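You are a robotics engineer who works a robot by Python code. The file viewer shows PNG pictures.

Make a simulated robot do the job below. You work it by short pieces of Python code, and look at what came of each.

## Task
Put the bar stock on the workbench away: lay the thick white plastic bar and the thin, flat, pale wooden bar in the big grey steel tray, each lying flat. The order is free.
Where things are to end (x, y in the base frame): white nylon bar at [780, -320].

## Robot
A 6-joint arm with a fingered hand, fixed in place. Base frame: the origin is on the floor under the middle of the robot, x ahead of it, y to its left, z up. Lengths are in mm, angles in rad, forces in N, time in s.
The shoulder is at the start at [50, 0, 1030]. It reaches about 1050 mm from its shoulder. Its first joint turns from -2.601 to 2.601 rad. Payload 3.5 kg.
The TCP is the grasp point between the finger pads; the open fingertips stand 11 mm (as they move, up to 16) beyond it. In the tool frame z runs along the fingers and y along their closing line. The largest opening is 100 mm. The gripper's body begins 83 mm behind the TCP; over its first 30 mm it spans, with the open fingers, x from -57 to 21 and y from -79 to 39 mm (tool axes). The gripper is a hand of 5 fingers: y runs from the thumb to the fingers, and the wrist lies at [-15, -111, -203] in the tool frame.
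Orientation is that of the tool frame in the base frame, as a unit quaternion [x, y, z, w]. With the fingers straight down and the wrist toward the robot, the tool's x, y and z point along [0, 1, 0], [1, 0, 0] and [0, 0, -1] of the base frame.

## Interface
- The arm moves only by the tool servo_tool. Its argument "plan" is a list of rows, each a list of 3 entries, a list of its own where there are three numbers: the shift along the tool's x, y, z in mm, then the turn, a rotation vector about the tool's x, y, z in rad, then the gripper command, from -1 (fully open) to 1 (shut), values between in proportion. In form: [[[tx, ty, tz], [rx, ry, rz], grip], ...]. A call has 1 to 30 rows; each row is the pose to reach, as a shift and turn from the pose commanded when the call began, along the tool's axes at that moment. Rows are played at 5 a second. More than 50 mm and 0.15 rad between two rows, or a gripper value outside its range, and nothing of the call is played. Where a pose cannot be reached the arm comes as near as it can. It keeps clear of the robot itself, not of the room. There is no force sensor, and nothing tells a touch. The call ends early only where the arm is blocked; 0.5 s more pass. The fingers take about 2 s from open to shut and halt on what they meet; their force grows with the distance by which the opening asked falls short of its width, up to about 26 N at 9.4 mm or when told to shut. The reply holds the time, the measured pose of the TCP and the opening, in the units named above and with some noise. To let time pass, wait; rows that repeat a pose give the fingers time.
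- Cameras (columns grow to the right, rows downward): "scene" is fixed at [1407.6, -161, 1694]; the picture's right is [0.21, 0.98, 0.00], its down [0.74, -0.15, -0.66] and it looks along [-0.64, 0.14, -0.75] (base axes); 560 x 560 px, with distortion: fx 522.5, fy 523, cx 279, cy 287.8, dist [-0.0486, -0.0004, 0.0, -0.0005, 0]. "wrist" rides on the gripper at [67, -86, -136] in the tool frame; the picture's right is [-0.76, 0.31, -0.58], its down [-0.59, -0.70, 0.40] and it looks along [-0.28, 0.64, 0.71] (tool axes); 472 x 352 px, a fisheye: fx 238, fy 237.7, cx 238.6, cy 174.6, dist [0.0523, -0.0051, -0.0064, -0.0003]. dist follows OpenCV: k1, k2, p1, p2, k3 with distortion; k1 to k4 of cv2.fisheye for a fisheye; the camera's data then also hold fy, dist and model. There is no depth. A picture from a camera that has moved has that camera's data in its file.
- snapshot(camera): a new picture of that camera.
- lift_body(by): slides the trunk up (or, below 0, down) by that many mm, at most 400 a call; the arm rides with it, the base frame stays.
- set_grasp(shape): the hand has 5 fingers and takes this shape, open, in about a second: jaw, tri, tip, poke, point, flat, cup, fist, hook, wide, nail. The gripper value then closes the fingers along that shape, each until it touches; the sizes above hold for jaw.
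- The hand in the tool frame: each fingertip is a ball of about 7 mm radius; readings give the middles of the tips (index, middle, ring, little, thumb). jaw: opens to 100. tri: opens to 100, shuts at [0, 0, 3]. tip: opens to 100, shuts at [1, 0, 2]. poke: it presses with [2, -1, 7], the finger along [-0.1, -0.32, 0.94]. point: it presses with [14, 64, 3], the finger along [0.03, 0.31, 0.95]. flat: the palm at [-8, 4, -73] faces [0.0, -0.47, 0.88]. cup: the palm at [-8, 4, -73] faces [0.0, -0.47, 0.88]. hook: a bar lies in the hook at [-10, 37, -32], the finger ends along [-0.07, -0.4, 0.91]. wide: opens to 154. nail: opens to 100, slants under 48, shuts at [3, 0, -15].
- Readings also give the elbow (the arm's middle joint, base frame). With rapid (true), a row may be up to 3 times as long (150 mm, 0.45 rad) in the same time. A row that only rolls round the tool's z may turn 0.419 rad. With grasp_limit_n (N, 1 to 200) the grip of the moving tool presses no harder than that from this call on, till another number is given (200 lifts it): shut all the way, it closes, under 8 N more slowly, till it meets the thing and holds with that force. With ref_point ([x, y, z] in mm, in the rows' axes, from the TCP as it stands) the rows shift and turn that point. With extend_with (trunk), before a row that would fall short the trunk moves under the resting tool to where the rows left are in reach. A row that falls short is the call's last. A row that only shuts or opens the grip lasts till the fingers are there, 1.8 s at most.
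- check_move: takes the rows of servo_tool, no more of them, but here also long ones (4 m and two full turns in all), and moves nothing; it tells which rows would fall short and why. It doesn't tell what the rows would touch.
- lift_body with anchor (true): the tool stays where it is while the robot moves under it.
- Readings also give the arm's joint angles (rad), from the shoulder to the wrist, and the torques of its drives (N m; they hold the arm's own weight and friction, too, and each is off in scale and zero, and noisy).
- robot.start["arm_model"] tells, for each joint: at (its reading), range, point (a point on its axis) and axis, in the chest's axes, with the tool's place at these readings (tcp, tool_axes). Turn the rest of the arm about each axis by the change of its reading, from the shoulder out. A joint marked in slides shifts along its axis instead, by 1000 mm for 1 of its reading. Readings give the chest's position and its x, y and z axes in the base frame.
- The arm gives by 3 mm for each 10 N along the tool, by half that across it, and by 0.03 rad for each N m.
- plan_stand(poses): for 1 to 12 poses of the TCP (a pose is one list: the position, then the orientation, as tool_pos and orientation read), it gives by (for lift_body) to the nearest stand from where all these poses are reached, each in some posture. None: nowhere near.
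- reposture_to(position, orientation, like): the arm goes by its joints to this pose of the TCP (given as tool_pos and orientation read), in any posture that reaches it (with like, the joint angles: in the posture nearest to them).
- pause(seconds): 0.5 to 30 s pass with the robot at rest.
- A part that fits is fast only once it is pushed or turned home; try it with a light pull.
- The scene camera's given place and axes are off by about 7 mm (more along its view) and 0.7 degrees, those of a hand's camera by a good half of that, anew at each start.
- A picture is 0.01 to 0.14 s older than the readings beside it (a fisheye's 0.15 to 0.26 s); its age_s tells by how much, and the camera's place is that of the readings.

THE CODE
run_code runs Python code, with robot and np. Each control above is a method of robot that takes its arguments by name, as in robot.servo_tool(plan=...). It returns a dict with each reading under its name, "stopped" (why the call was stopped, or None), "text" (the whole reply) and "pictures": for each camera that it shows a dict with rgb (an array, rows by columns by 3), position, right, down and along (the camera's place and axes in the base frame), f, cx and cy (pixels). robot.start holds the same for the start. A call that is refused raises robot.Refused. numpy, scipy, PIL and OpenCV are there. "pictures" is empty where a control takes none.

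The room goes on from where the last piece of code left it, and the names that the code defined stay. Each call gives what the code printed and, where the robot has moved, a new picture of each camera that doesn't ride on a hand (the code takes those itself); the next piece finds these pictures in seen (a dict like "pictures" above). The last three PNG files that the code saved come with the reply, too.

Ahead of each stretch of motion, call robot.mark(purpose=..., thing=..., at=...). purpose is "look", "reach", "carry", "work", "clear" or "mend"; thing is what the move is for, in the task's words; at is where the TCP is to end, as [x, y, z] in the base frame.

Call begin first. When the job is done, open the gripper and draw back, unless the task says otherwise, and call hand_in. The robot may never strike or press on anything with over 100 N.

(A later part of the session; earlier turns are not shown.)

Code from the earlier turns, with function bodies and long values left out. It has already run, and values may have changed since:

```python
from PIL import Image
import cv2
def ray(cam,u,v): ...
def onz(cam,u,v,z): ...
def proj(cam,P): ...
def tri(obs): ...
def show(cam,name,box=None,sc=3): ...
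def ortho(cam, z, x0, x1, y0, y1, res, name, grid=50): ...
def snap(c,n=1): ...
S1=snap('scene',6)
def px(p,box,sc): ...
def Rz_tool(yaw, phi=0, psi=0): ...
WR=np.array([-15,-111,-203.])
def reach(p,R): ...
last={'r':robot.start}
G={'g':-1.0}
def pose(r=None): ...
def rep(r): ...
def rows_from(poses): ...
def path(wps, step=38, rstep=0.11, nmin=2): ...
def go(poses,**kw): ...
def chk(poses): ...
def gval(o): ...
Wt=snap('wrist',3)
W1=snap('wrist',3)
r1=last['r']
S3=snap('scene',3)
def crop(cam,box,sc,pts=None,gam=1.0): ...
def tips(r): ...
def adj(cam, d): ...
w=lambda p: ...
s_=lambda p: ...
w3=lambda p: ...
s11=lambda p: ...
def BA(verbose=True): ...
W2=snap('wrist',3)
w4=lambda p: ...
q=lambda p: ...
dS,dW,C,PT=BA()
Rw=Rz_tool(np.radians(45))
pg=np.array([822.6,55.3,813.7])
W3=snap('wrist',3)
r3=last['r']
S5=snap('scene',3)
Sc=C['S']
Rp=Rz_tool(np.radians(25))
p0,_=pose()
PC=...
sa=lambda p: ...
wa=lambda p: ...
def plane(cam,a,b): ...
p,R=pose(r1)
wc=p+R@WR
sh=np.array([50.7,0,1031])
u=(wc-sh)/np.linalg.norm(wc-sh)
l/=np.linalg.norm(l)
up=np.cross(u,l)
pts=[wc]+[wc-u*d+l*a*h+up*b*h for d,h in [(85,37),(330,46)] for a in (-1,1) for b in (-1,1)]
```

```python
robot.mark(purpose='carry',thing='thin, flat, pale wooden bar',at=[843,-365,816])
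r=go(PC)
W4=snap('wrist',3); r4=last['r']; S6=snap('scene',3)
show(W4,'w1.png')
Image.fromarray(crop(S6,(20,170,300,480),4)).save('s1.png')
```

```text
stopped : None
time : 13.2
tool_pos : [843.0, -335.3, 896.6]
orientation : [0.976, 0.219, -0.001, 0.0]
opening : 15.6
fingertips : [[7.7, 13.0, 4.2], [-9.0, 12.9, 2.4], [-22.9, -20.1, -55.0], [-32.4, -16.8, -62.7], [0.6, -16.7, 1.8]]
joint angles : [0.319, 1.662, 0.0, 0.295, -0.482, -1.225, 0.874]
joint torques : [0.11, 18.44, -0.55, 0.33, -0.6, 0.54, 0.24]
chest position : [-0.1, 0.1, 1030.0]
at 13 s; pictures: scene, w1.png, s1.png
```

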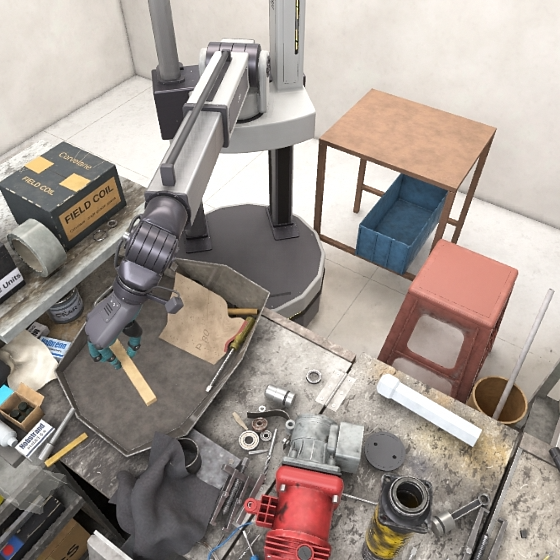

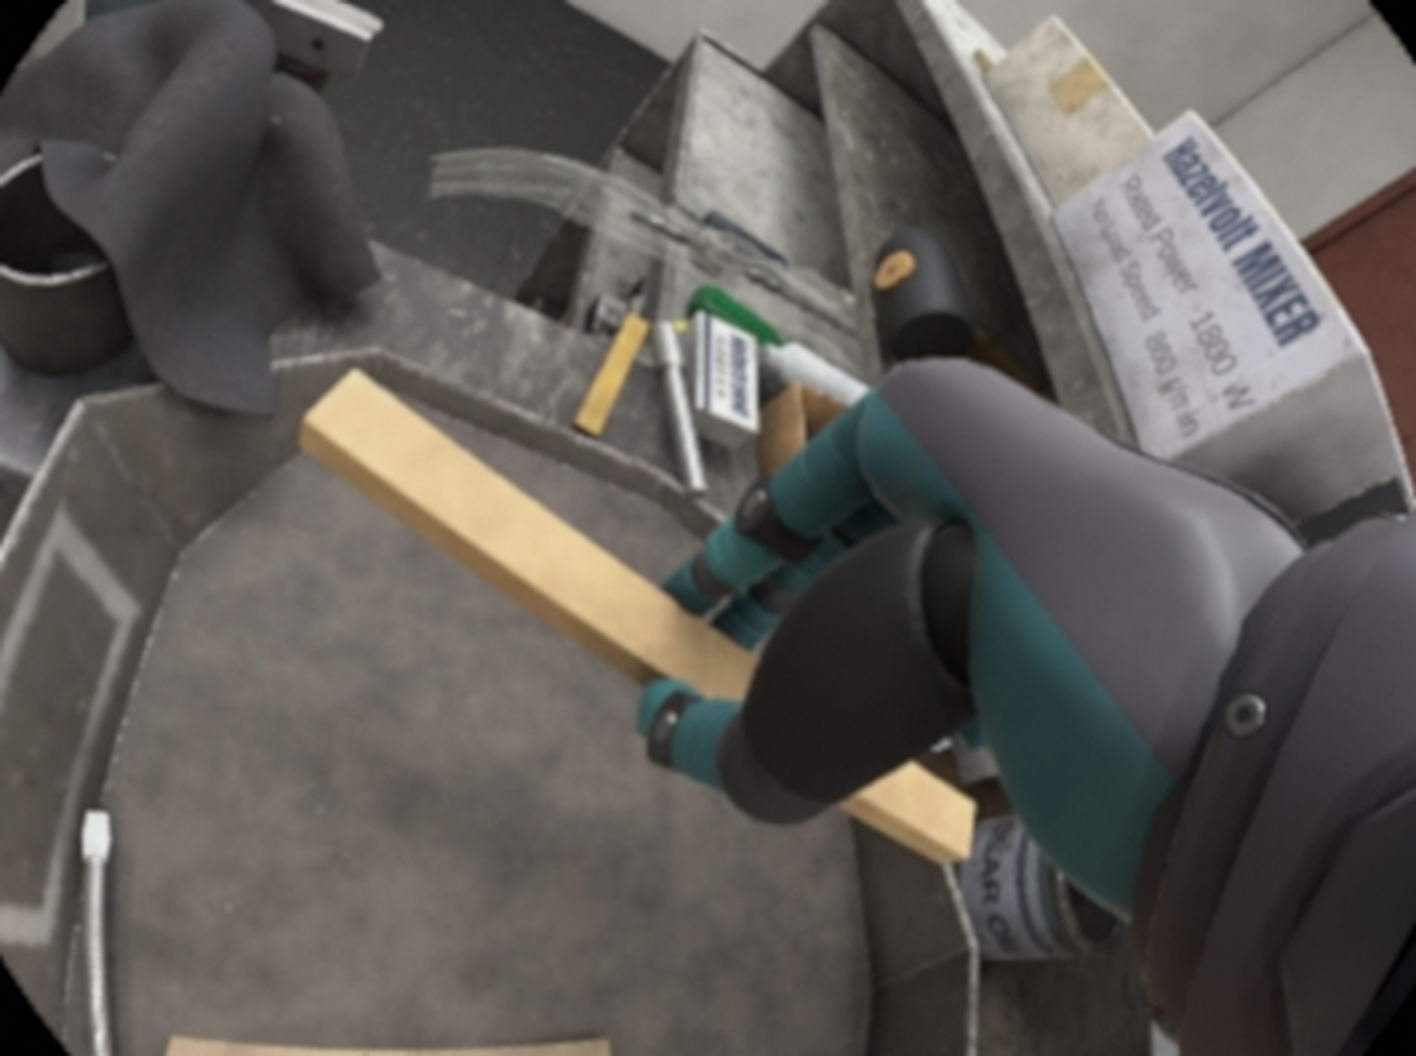

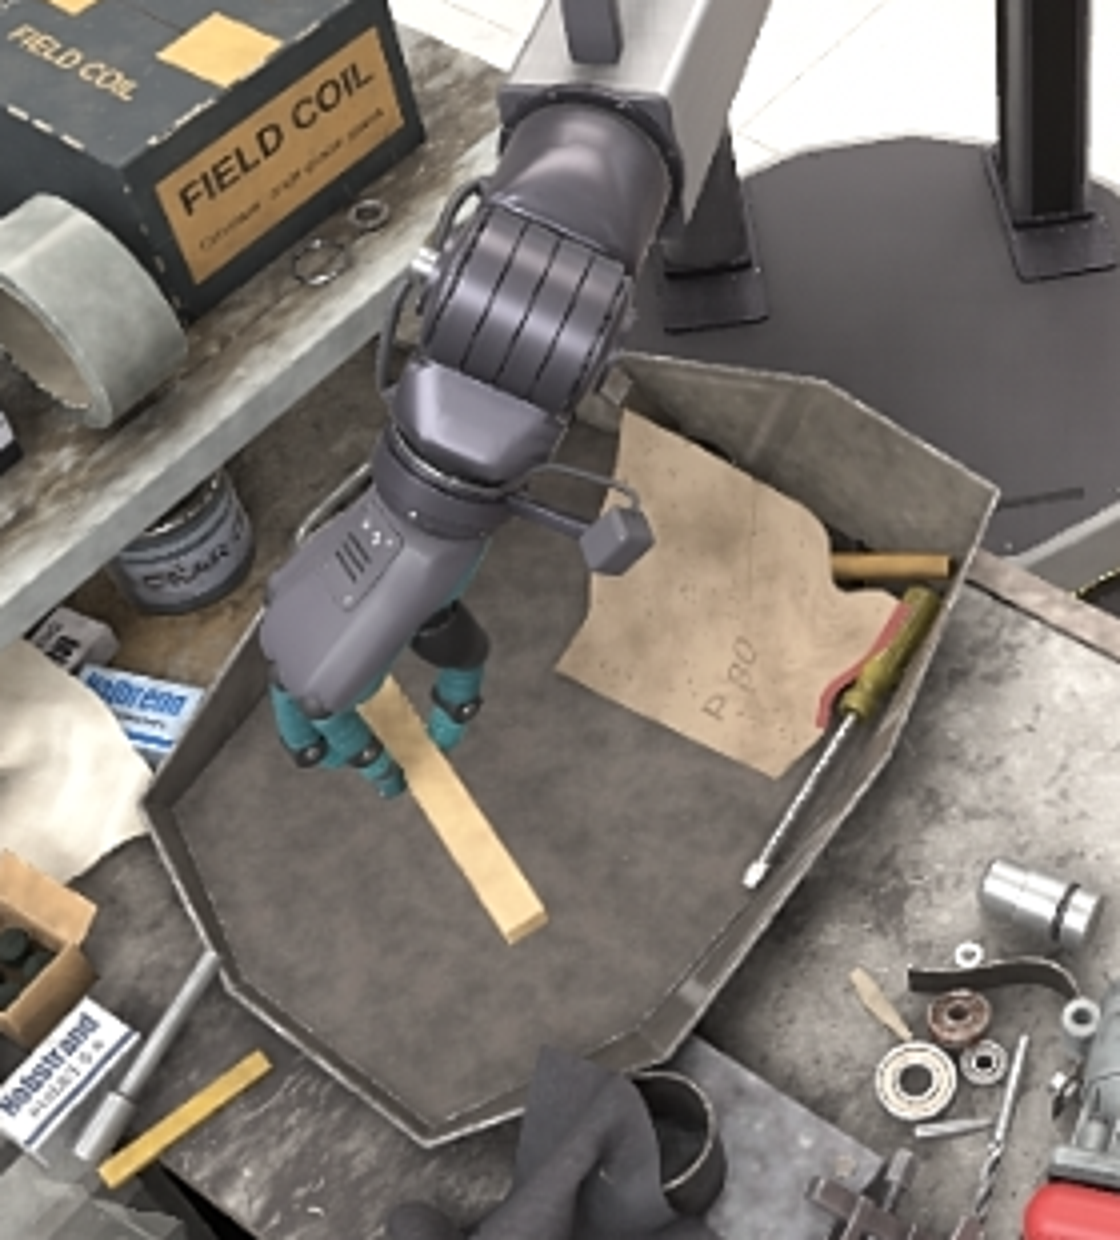

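```python
s4=lambda p:px(p,(20,170),4)
W4c=adj(W4,dW); Sc=adj(S1,dS)
for n,a,b in [('sand1',(170,1037),(778,778)),('sand2',(609,1041),(555,667)),('floor c',(181,552),(640,1030)),('rim1',(78,402),(668,1062)),('rim2',(378,350),(428,1145)),('cloth tip',(272,413),(543,1046)),('driver',(96,814),(750,886)),('strip',(575,428),(260,1050)),('strip2',(598,436),(272,1067))]:
    print(n,tri([(W4c,*w3(a)),(Sc,*s4(b))]))
print('floor b',tri([(W4c,*w3((872,990))),(Sc,*px((450,468),(20,220),5))]),'rim b',tri([(W4c,*w3((976,945))),(Sc,*px((385,420),(20,220),5))]))
Image.fromarray(crop(S6,(100,330,180,420),12)).save('s1.png')
from scipy.ndimage import gaussian_filter as gf
def og(cam,z,x0,x1,y0,y1,res=1.0):
    X,Y=np.meshgrid(np.arange(x0,x1,res),np.arange(y0,y1,res),indexing='ij')
    uv=proj(cam,np.c_[X.ravel(),Y.ravel(),np.full(X.size,z)]).reshape(X.shape+(2,)).astype(np.float32)
    g=cv2.remap(cam['rgb'].astype(np.float32).mean(2),uv[...,0],uv[...,1],cv2.INTER_CUBIC)
    g=gf(g,1.5)-gf(g,8); return (g-g.mean())/g.std()
for box in [(800,860,-330,-240),(860,925,-340,-255)]:
    print([(z,round(float((og(W4c,z,*box)*og(Sc,z,*box)).mean()),2)) for z in range(794,818,2)])
a=ortho(W4c,804,680,1020,-500,-160,0.45,None); b=ortho(Sc,804,680,1020,-500,-160,0.45,None)
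Image.fromarray(np.hstack([a,b])).save('o1.png')
```

```text
sand1 (array([ 832.8, -173.6,  803.8]), [0.9, 0.9])
sand2 (array([ 740.5, -280.7,  801.6]), [0.7, 0.7])
floor c (array([ 955.4, -254.2,  801.1]), [0.2, 0.2])
rim1 (array([ 994.6, -238.4,  843.3]), [0.9, 0.9])
rim2 (array([ 997.2, -351. ,  811.5]), [0.4, 0.4])
cloth tip (array([ 972.5, -293.6,  836. ]), [0.3, 0.3])
driver (array([ 895.1, -194. ,  810. ]), [1.1, 1.1])
strip (array([ 936.7, -423.3,  805.9]), [4.4, 4.4])
strip2 (array([ 935. , -428.3,  797.5]), [5.0, 5.0])
floor b (array([ 652. , -384.4,  795.9]), [0.5, 0.5]) rim b (array([ 671. , -396.3,  857.3]), [0.6, 0.6])
[(794, 0.54), (796, 0.67), (798, 0.76), (800, 0.8), (802, 0.77), (804, 0.68), (806, 0.56), (808, 0.42), (810, 0.29), (812, 0.18), (814, 0.09), (816, 0.04)]
[(794, 0.34), (796, 0.56), (798, 0.75), (800, 0.86), (802, 0.84), (804, 0.69), (806, 0.48), (808, 0.28), (810, 0.15), (812, 0.1), (814, 0.1), (816, 0.12)]
at 13 s; pictures: s1.png, o1.png
```

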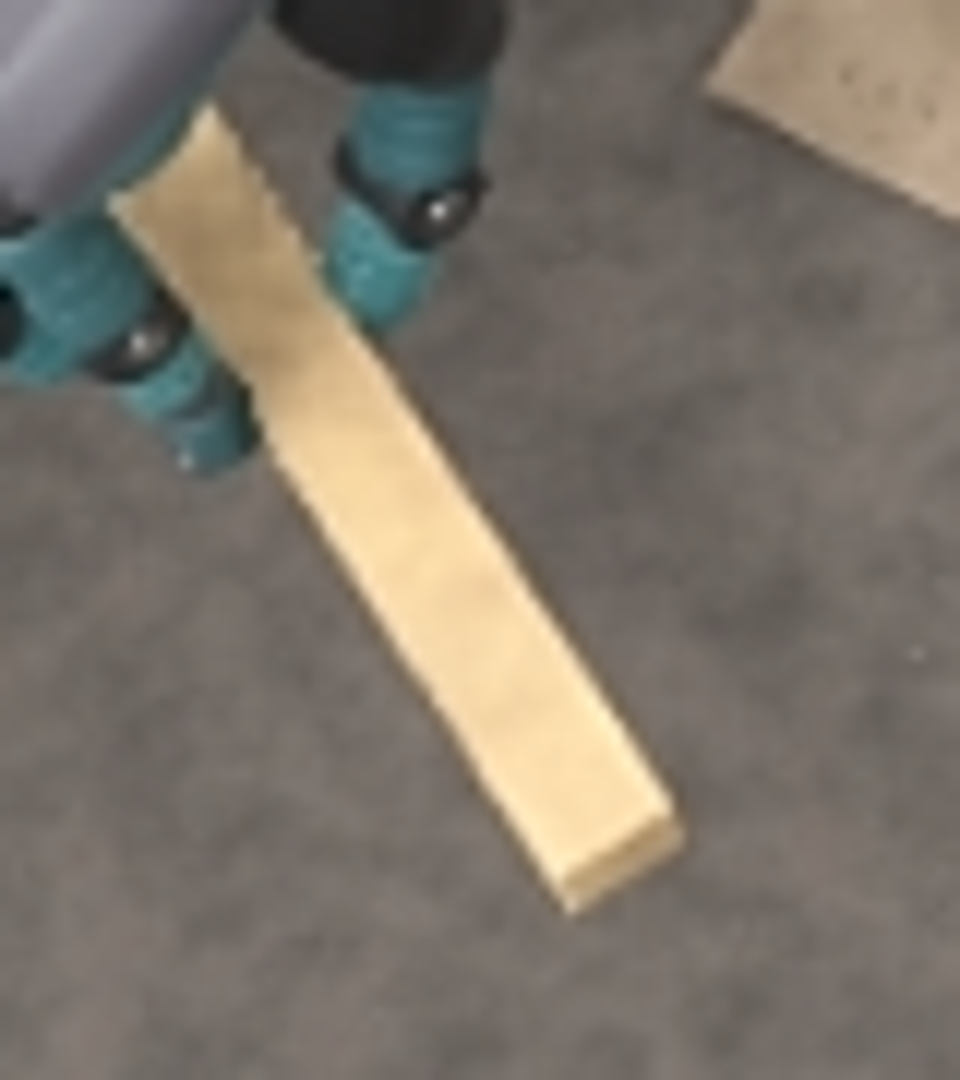

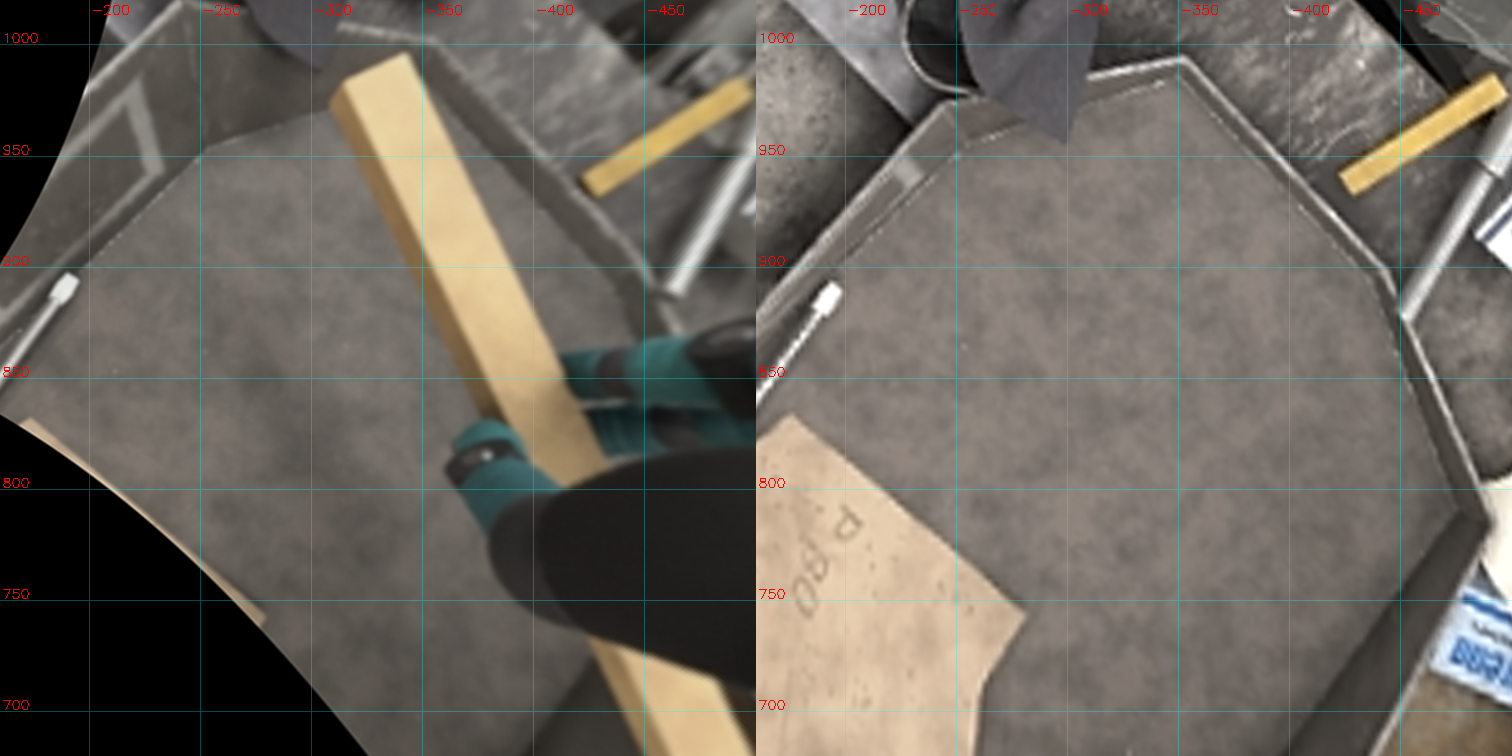

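```python
s12=lambda p:px(p,(100,330),12)
Cc=tri([(W4c,*w3((356,369))),(Sc,*s12((560,885)))]); Dc=tri([(W4c,*w3((303,420))),(Sc,*s12((672,810)))])
Db=tri([(W4c,*w3((301,446))),(Sc,*s12((685,838)))])
print(Cc,Dc,Db)
p,R=pose()
for nm,uv,ref in [('A',(969,856),Dc[0]),('B',(976,803),Cc[0])]:
    o,d=ray(W4c,*w3(uv)); ts=np.arange(100,400,0.2); q=o+ts[:,None]*d; i=np.argmin(abs(np.linalg.norm(q-ref,axis=1)-219.5)); print(nm,q[i],R.T@(q[i]-p))
print([R.T@(x[0]-p) for x in (Cc,Dc,Db)])
FL=np.array([onz(Sc,*px(q,(20,220),5),801)[:2] for q in [(720,275),(450,468),(215,765),(305,975),(540,1160),(800,1045)]]); print(FL)
def clear(pt):
    out=[]
    for a,b in zip(FL,FL[1:]):
        t=(b-a)/np.linalg.norm(b-a); out.append(float(t[0]*(pt[1]-a[1])-t[1]*(pt[0]-a[0])))
    return min(out)
for yaw in (20,25,30):
  for c in [(843,-365),(847,-368),(840,-368),(850,-362)]:
    u=np.array([np.cos(np.radians(yaw)),np.sin(np.radians(yaw))]); n=np.array([u[1],-u[0]])
    print(yaw,c,[round(clear(np.array(c)+a*110*u+b*10*n)) for a in (-1,1) for b in (-1,1)],round((np.array(c)-[780,-320])@n))
```

```text
(array([ 946.5, -298.1,  892.8]), [0.4, 0.4]) (array([ 937.9, -280.8,  893. ]), [0.5, 0.5]) (array([ 936.8, -280.9,  882.7]), [0.3, 0.3])
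A [ 738.9 -373.   902.5] [-110.2  -10.4   -5.7]
B [ 747.1 -389.3  902.6] [-109.8    7.8   -5.8]
[array([109.5,  10.6,   3.6]), array([109.1,  -8.8,   3.4]), array([108. ,  -9.2,  13.7])]
[[ 565.1 -259.6]
 [ 655.7 -383.2]
 [ 790.9 -476.5]
 [ 892.9 -437.3]
 [ 984.7 -350.9]
 [ 958.3 -254.7]]
20 (843, -365) [38, 26, 32, 30] 64
20 (847, -368) [37, 26, 29, 27] 68
20 (840, -368) [33, 22, 35, 34] 66
20 (850, -362) [44, 32, 24, 22] 63
25 (843, -365) [32, 21, 34, 30] 67
25 (847, -368) [31, 21, 31, 27] 72
25 (840, -368) [27, 17, 37, 34] 69
25 (850, -362) [38, 28, 26, 23] 68
30 (843, -365) [26, 18, 37, 31] 70
30 (847, -368) [26, 18, 33, 28] 75
30 (840, -368) [22, 14, 40, 35] 72
30 (850, -362) [33, 24, 29, 24] 71
at 13 s; pictures: none, as the robot has not moved
```

```python
Rp=Rz_tool(np.radians(23),np.radians(2.2))
pp=np.array([846,-368,813.5])
robot.mark(purpose='carry',thing='thin, flat, pale wooden bar',at=pp.tolist())
PD=path([([845,-363,850],Rp,1),(pp+[0,0,10],Rp,1)],step=26)+[(pp+[0,0,3],Rp,1),(pp,Rp,1)]
r=go(PD)
W5=snap('wrist',3); r5=last['r']; S7=snap('scene',3)
show(W5,'w1.png')
Image.fromarray(crop(S7,(50,320,190,470),8)).save('s1.png')
```

```text
stopped : None
time : 15.1
tool_pos : [846.9, -369.3, 814.4]
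orientation : [0.98, 0.2, 0.02, -0.001]
opening : 15.1
fingertips : [[7.6, 12.7, 2.5], [-9.0, 12.9, 2.4], [-22.9, -20.1, -55.0], [-32.4, -16.8, -62.7], [1.9, -16.8, 3.3]]
joint angles : [0.36, 1.553, 0.0, 0.302, -0.487, -1.098, 0.946]
joint torques : [0.71, 16.01, -0.63, -1.89, -0.12, 0.16, 0.09]
chest position : [-0.4, 0.1, 1030.1]
at 15 s; pictures: scene, w1.png, s1.png
```

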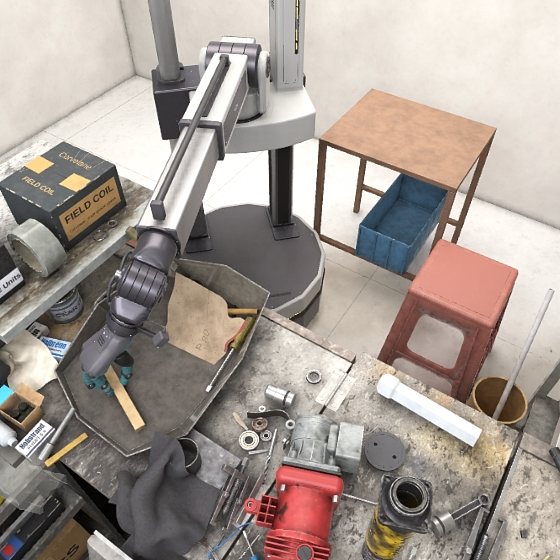

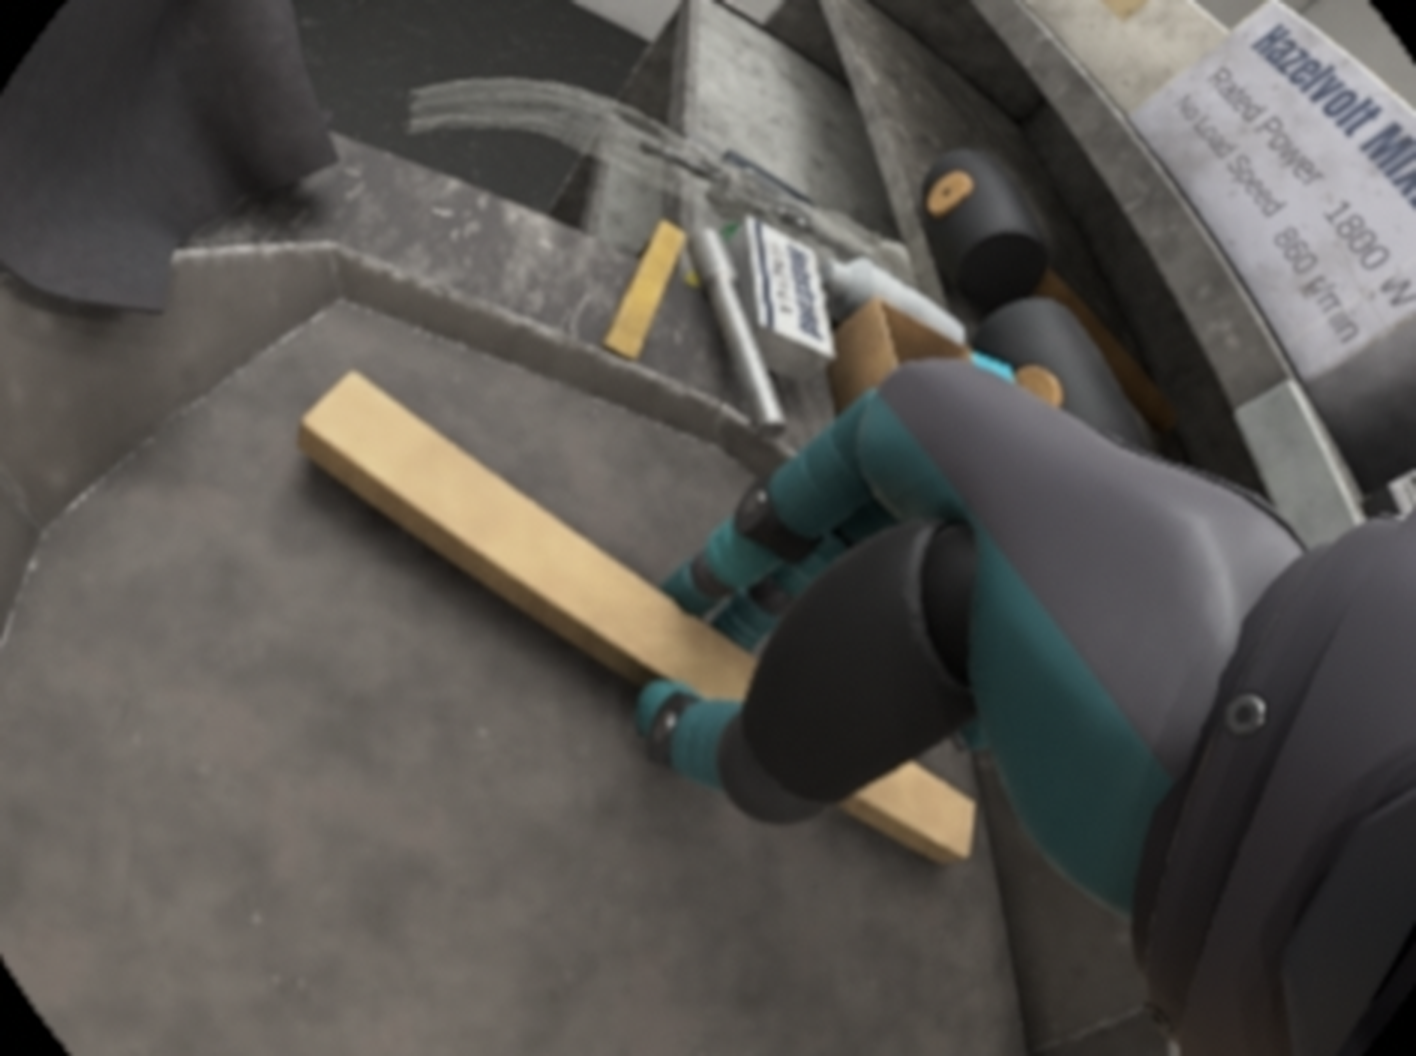

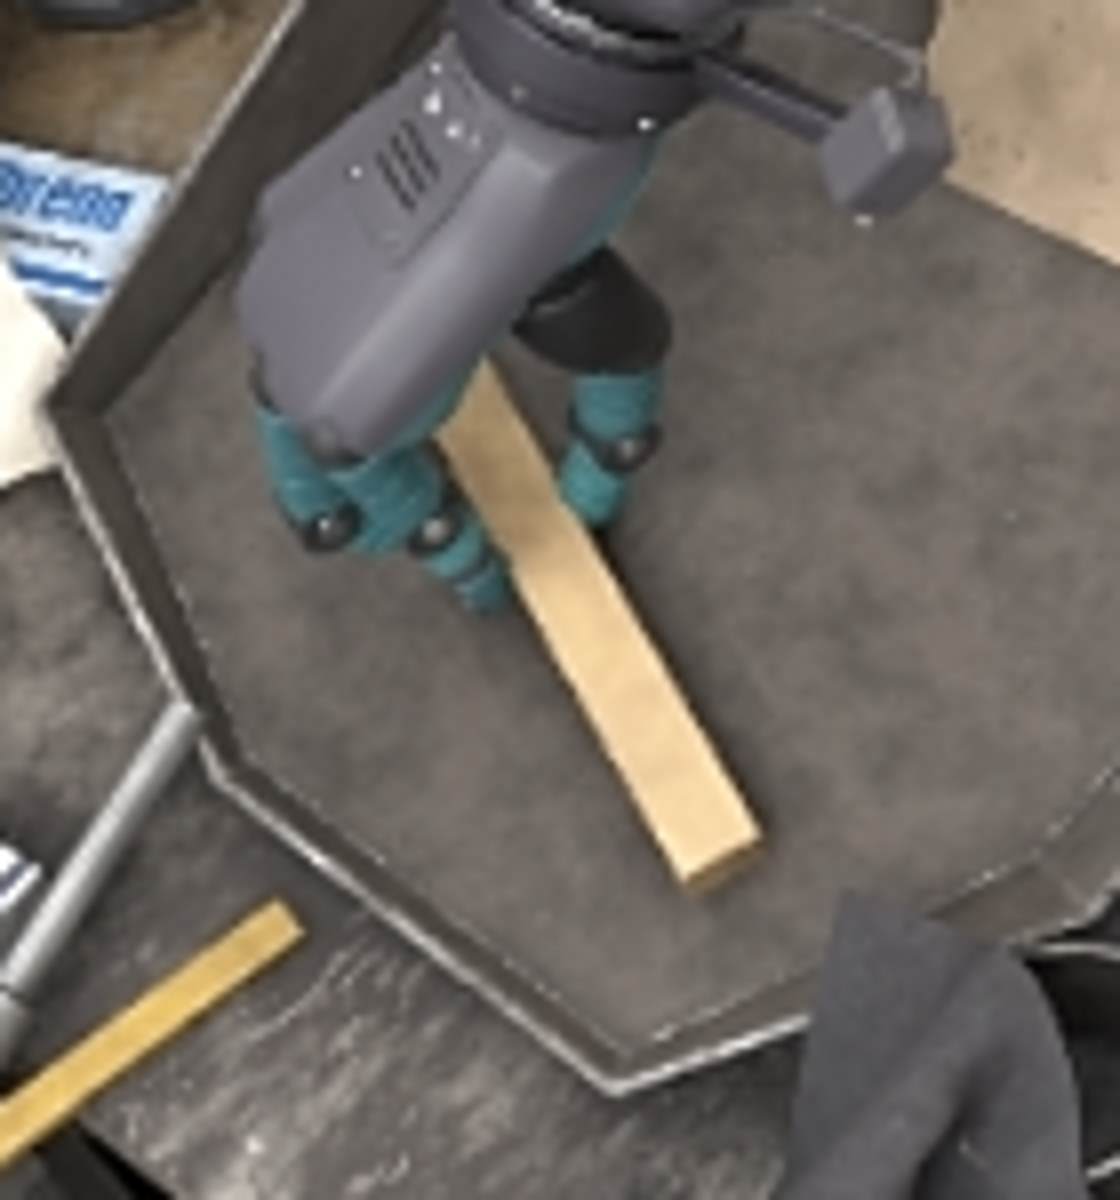

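```python
W2c=C['W2'];W1c=C['W1'];W3c=adj(W3,dW)
j1=tri([(Sc,*s11((385,240))),(W2c,*w4((258,245))),(W3c,*w4((294,137)))]); j2=tri([(Sc,*s11((338,325))),(W2c,*w4((328,203))),(W3c,*w4((368,98)))])
print(j1,j2,PT['e1'],PT['e2'])
print('head',tri([(Sc,*s11((168,245))),(W2c,*w4((420,258))),(W3c,*w4((475,157)))]),tri([(Sc,*s11((228,157))),(W2c,*w4((338,307))),(W3c,*w4((378,198)))]))
def hexpts(E,J,a=19.0,ah=22.5):
    u=(E-J)/np.linalg.norm(E-J); l=np.cross([0,0,1],u); l/=np.linalg.norm(l); up=np.cross(u,l)
    ring=lambda c,r:[c+r*(np.cos(t)*l+np.sin(t)*up) for t in np.radians([0,60,120,180,240,300])]
    return np.array(ring(E,a)+ring(J,a)+ring((E+J)/2,a)+ring(J-4*u,ah)+ring(J-27*u,ah)+ring(J-37*u,16))
E=(PT['e1']+PT['e2'])/2-[0,0,16.5]; J=(j1[0]+j2[0])/2-[0,0,16.5]
print(E,J,np.linalg.norm(E-J),np.degrees(np.arctan2(*(E-J)[[1,0]])))
H=hexpts(E,J)
Image.fromarray(np.hstack([crop(W1,(0,20,130,140),6,proj(W1c,H)),crop(W2,(0,0,130,120),6,proj(W2c,H))])).save('w1.png')
Image.fromarray(crop(S1,(365,360,495,460),10,proj(Sc,H),gam=2.0)).save('s1.png')
```

```text
(array([966.6, 164.3, 840.2]), [0.5, 0.1, 0.6]) (array([980.9, 150.5, 840.8]), [0.5, 0.4, 0.1]) [1102.7  262.6  836.5] [1089.4  276.   836.4]
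head (array([962. , 129. , 843.2]), [2.3, 1.6, 0.6]) (array([947.1, 146.2, 842.3]), [3.2, 1.5, 1.7])
[1096.1  269.3  819.9] [973.7 157.4 824. ] 165.86729930393915 42.448874313145936
at 15 s; pictures: w1.png, s1.png
```

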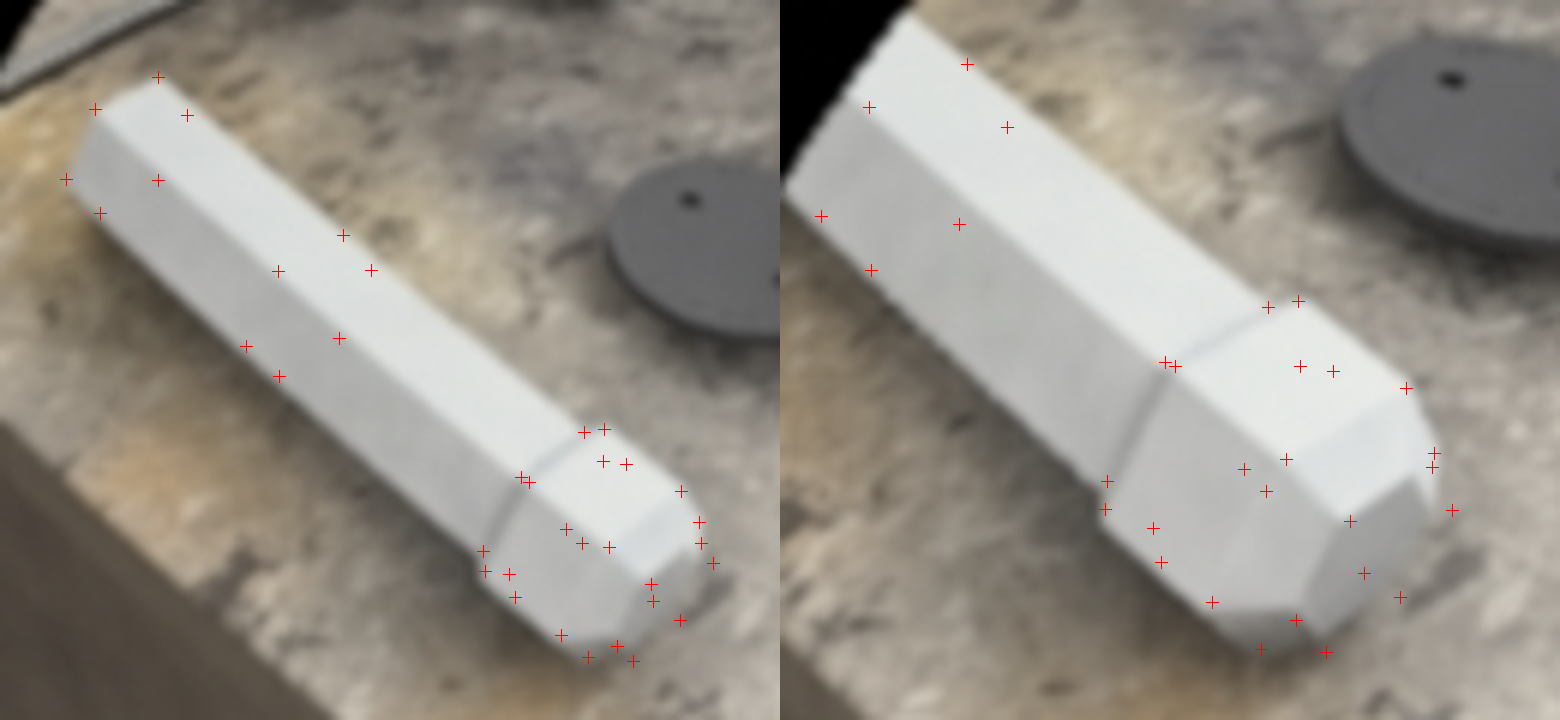

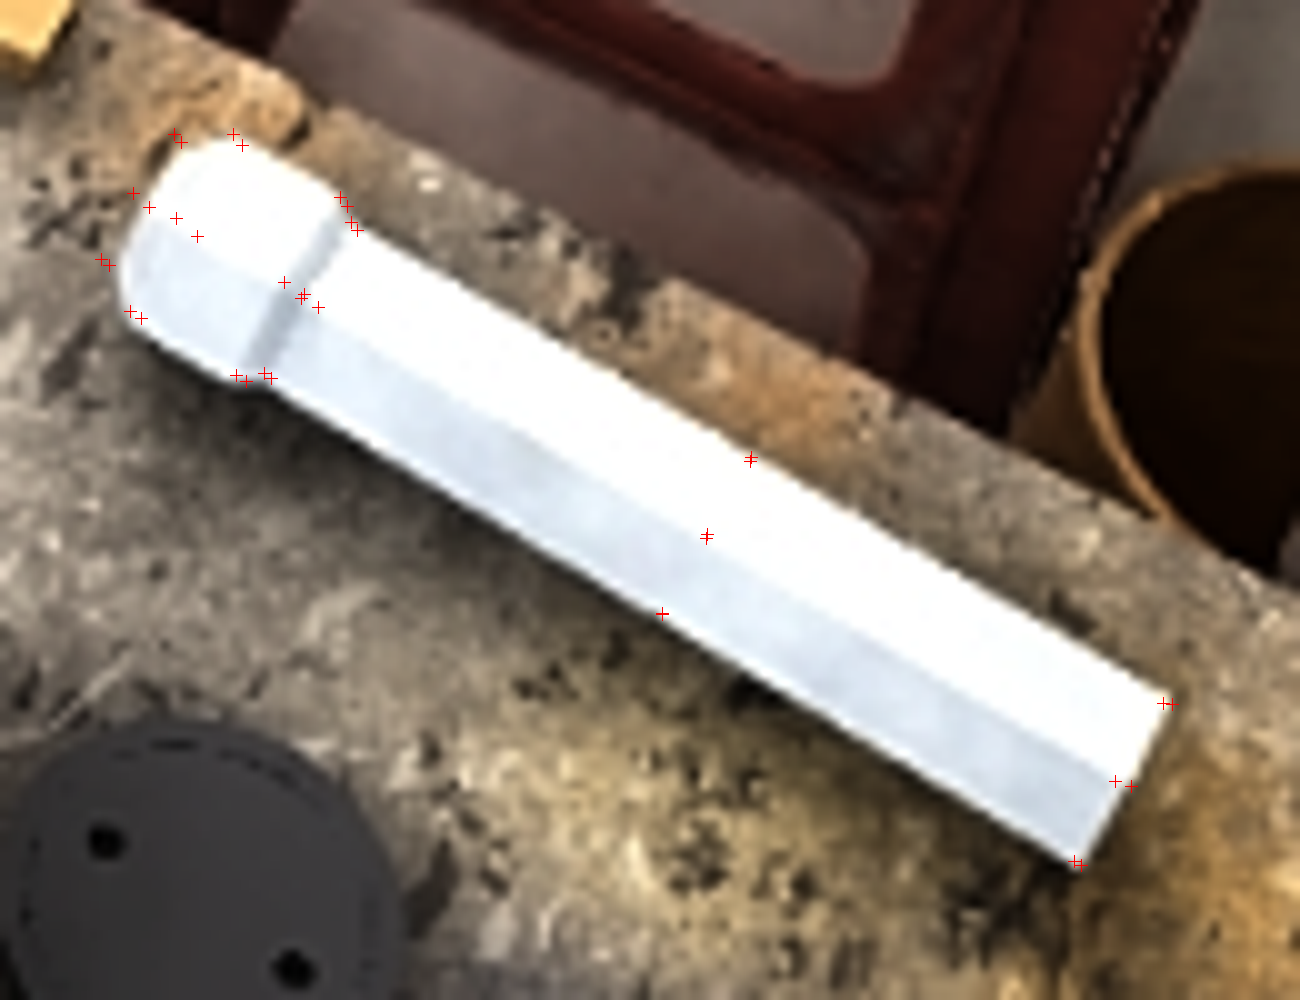

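```python
Rp=Rz_tool(np.radians(19),np.radians(2.2))
pp=np.array([844,-374,811.5])
robot.mark(purpose='carry',thing='thin, flat, pale wooden bar',at=pp.tolist())
r=go([(pp+[0.5,1,2.5],Rz_tool(np.radians(20),np.radians(2.2)),1),(pp,Rp,1)])
robot.mark(purpose='clear',thing='thin, flat, pale wooden bar',at=[844,-368,870])
p,R=pose()
r=go([(p,R,gval(38))])
W6=snap('wrist',3); r6=last['r']
show(W6,'w1.png')
ub=(E-J)/np.linalg.norm(E-J); yawB=np.arctan2(ub[1],ub[0])
for s in (45,52):
  for ph in (36,38,40,42):
    Rg=Rz_tool(yawB,np.radians(ph),np.radians(8)); pg=J+s*ub; pg[2]=826
    h,wv=reach(pg,Rg); print(s,ph,pg,wv,round(np.linalg.norm(wv-[50.7,0,1031]),1))
```

```text
stopped : None
time : 15.7
tool_pos : [845.3, -372.1, 816.0]
orientation : [0.986, 0.166, 0.021, -0.008]
opening : 15.1
fingertips : [[7.5, 11.9, 2.9], [-8.6, 12.0, 3.4], [-22.9, -20.1, -55.0], [-32.4, -16.8, -62.7], [2.0, -18.4, 2.7]]
joint angles : [0.361, 1.553, 0.0, 0.307, -0.499, -1.134, 1.007]
joint torques : [0.76, 10.57, -0.37, -1.13, -0.24, -0.16, 0.05]
chest position : [-0.5, 0.2, 1030.5]
stopped : None
time : 17.4
tool_pos : [843.6, -374.5, 813.9]
orientation : [0.986, 0.167, 0.021, -0.003]
opening : 38.9
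fingertips : [[6.6, 22.6, 4.3], [-8.9, 26.7, 2.9], [-22.6, -16.8, -42.6], [-32.8, -16.2, -50.1], [0.1, -23.4, 1.9]]
joint angles : [0.36, 1.553, 0.0, 0.307, -0.508, -1.133, 1.011]
joint torques : [-0.91, 12.14, -0.54, -2.81, 1.0, -0.34, 0.19]
chest position : [-0.5, -0.1, 1030.3]
45 36 [1006.9  187.8  826. ] [824.2 207.9 967.3] 803.5
45 38 [1006.9  187.8  826. ] [820.6 204.6 963. ] 799.6
45 40 [1006.9  187.8  826. ] [817.2 201.5 958.5] 795.8
45 42 [1006.9  187.8  826. ] [813.8 198.4 953.9] 792.2
52 36 [1012.1  192.5  826. ] [829.4 212.6 967.3] 809.7
52 38 [1012.1  192.5  826. ] [825.8 209.4 963. ] 805.7
52 40 [1012.1  192.5  826. ] [822.3 206.2 958.5] 802.0
52 42 [1012.1  192.5  826. ] [819.  203.1 953.9] 798.4
at 17 s; pictures: scene, w1.png
```

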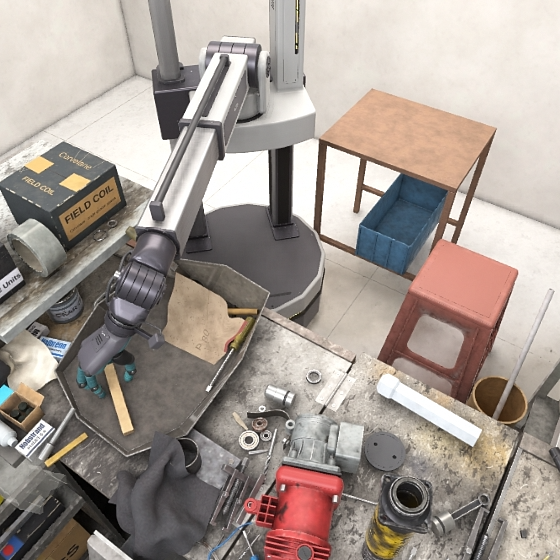

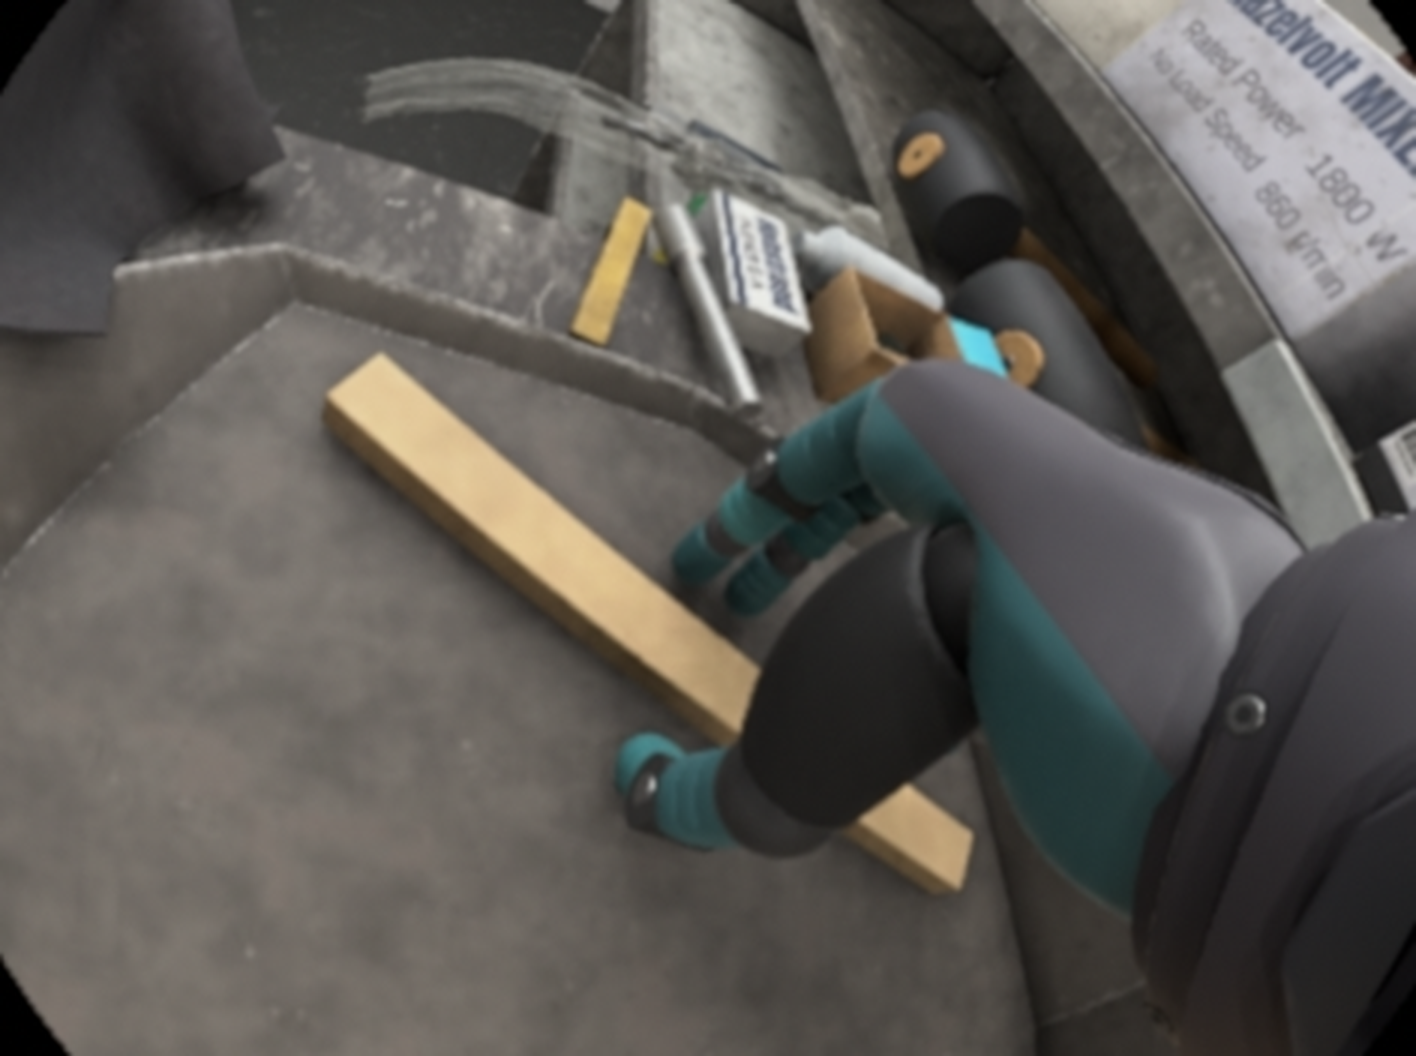

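```python
Rg=Rz_tool(yawB,np.radians(39),np.radians(8)); pg=J+50*ub; pg[2]=826.5
uh=np.array([np.cos(yawB),np.sin(yawB),0])
pre=pg-22*uh+[0,0,68]
p,R=pose()
PA=path([(p+[0,0,45],R,gval(40)),([855,-320,915],Rz_tool(np.radians(21),np.radians(6),np.radians(1)),gval(55)),([905,-90,945],Rz_tool(np.radians(31),np.radians(22),np.radians(4)),gval(85)),([968,110,925],Rz_tool(np.radians(40),np.radians(36),np.radians(7)),-1),(pre,Rg,-1)],step=40)
print(len(PA)); chk(PA+[(pg+[0,0,30],Rg,-1),(pg,Rg,-1)])
for q,Rr,g in PA: print(q,reach(q,Rr)[1],round(g,2))
print(tri([(Sc,*px((850,1045),(0,0),2.5)),(W2c,*w4((905,62)))]))
```

```text
19
every row is in reach
fingertips at the last pose, as now bent (base frame): [[1033.0, 180.0, 828.0], [1026.0, 167.0, 819.0], [966.0, 180.0, 841.0], [956.0, 171.0, 841.0], [1000.0, 211.0, 820.0]]
[ 843.6 -374.5  828.2] [ 784.7 -277.2 1030.3] 0.23
[ 843.6 -374.5  855.9] [ 784.7 -277.2 1058. ] 0.2
[ 846.8 -359.2  888.7] [ 781.  -263.3 1089.2] 0.07
[ 853.8 -325.7  912.8] [ 780.6 -231.4 1111.6] -0.07
[ 860.3 -294.4  922. ] [ 776.8 -204.  1118.5] -0.18
[ 867.4 -259.8  929.5] [ 773.1 -174.1 1123.2] -0.27
[ 875.  -222.7  935.5] [ 770.2 -141.8 1125.9] -0.37
[ 883.1 -184.1  940.2] [ 768.1 -108.3 1126.7] -0.46
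[ 891.7 -145.2  943.3] [ 766.8  -74.8 1125.5] -0.56
[ 900.7 -107.2  944.8] [ 766.2  -42.2 1122.2] -0.66
[910.1 -70.7 944.8] [ 766.9  -11.8 1117.3] -0.73
[920.5 -34.1 943.2] [ 769.    18.1 1110.9] -0.78
[931.6   2.4 940.4] [ 772.3   47.9 1102.6] -0.84
[943.3  38.6 936.3] [ 776.6   77.2 1092.7] -0.89
[955.3  74.1 931.2] [ 781.6  105.8 1081.4] -0.94
[967.4 108.5 925.3] [ 787.1  133.3 1068.8] -1.0
[980.  141.4 913.9] [ 795.8  161.7 1053.3] -1.0
[989.7 165.3 900.8] [ 802.9  182.1 1037.1] -1.0
[994.4 176.3 894.5] [ 806.3  191.6 1029.3] -1.0
(array([1031.7,   15.7,  886.9]), [8.4, 8.4])
at 17 s; pictures: scene
```

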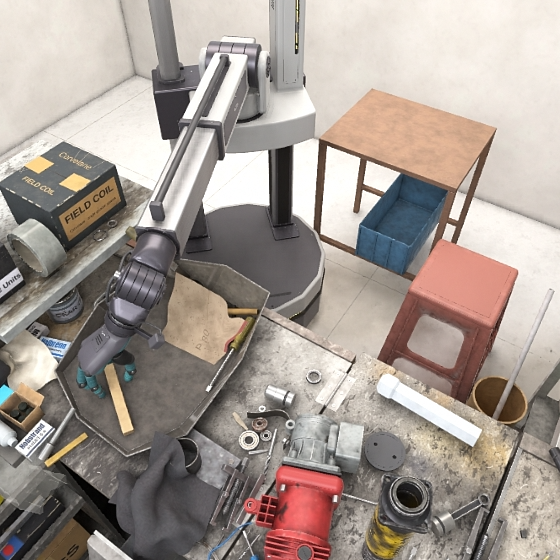

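```python
robot.mark(purpose='reach',thing='thick white plastic bar',at=pg.round(1).tolist())
r=go(PA)
r=robot.set_grasp(shape='jaw'); rep(r); G['g']=-1
W7=snap('wrist',3); r7=last['r']; S8=snap('scene',3)
W7c=adj(W7,dW)
Image.fromarray(crop(W7,(0,0,472,352),3,proj(W7c,np.vstack([H,tips(r7)])))).save('w1.png')
Image.fromarray(crop(S8,(320,250,520,480),5,proj(Sc,tips(r7)))).save('s1.png')
ortho(adj(S8,dS),815,680,1020,-500,-160,0.4,'o1.png');
```

```text
stopped : None
time : 22.3
tool_pos : [997.6, 176.7, 893.6]
orientation : [0.887, 0.315, 0.333, -0.061]
opening : 99.8
fingertips : [[9.7, 54.5, -0.1], [-9.5, 57.5, 3.9], [-22.8, -17.5, -40.8], [-34.0, -16.1, -49.4], [0.3, -58.2, 3.6]]
joint angles : [-0.248, 1.571, 0.0, 0.304, -0.641, -0.766, 1.66]
joint torques : [0.32, 19.57, -0.28, -1.01, -0.48, 0.71, 0.11]
chest position : [1.3, 1.9, 1029.1]
stopped : None
time : 23.2
tool_pos : [997.7, 176.7, 893.5]
orientation : [0.887, 0.315, 0.333, -0.061]
opening : 99.8
fingertips : [[5.7, 55.3, 0.2], [-10.0, 57.3, 4.2], [-28.0, 51.9, 2.7], [-44.1, 44.5, -15.9], [0.3, -58.2, 3.6]]
joint angles : [-0.248, 1.571, 0.0, 0.304, -0.641, -0.766, 1.66]
joint torques : [0.14, 19.67, -0.49, -1.54, -0.58, 0.72, 0.1]
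chest position : [1.4, 1.9, 1029.1]
at 23 s; pictures: scene, w1.png, s1.png, o1.png
```

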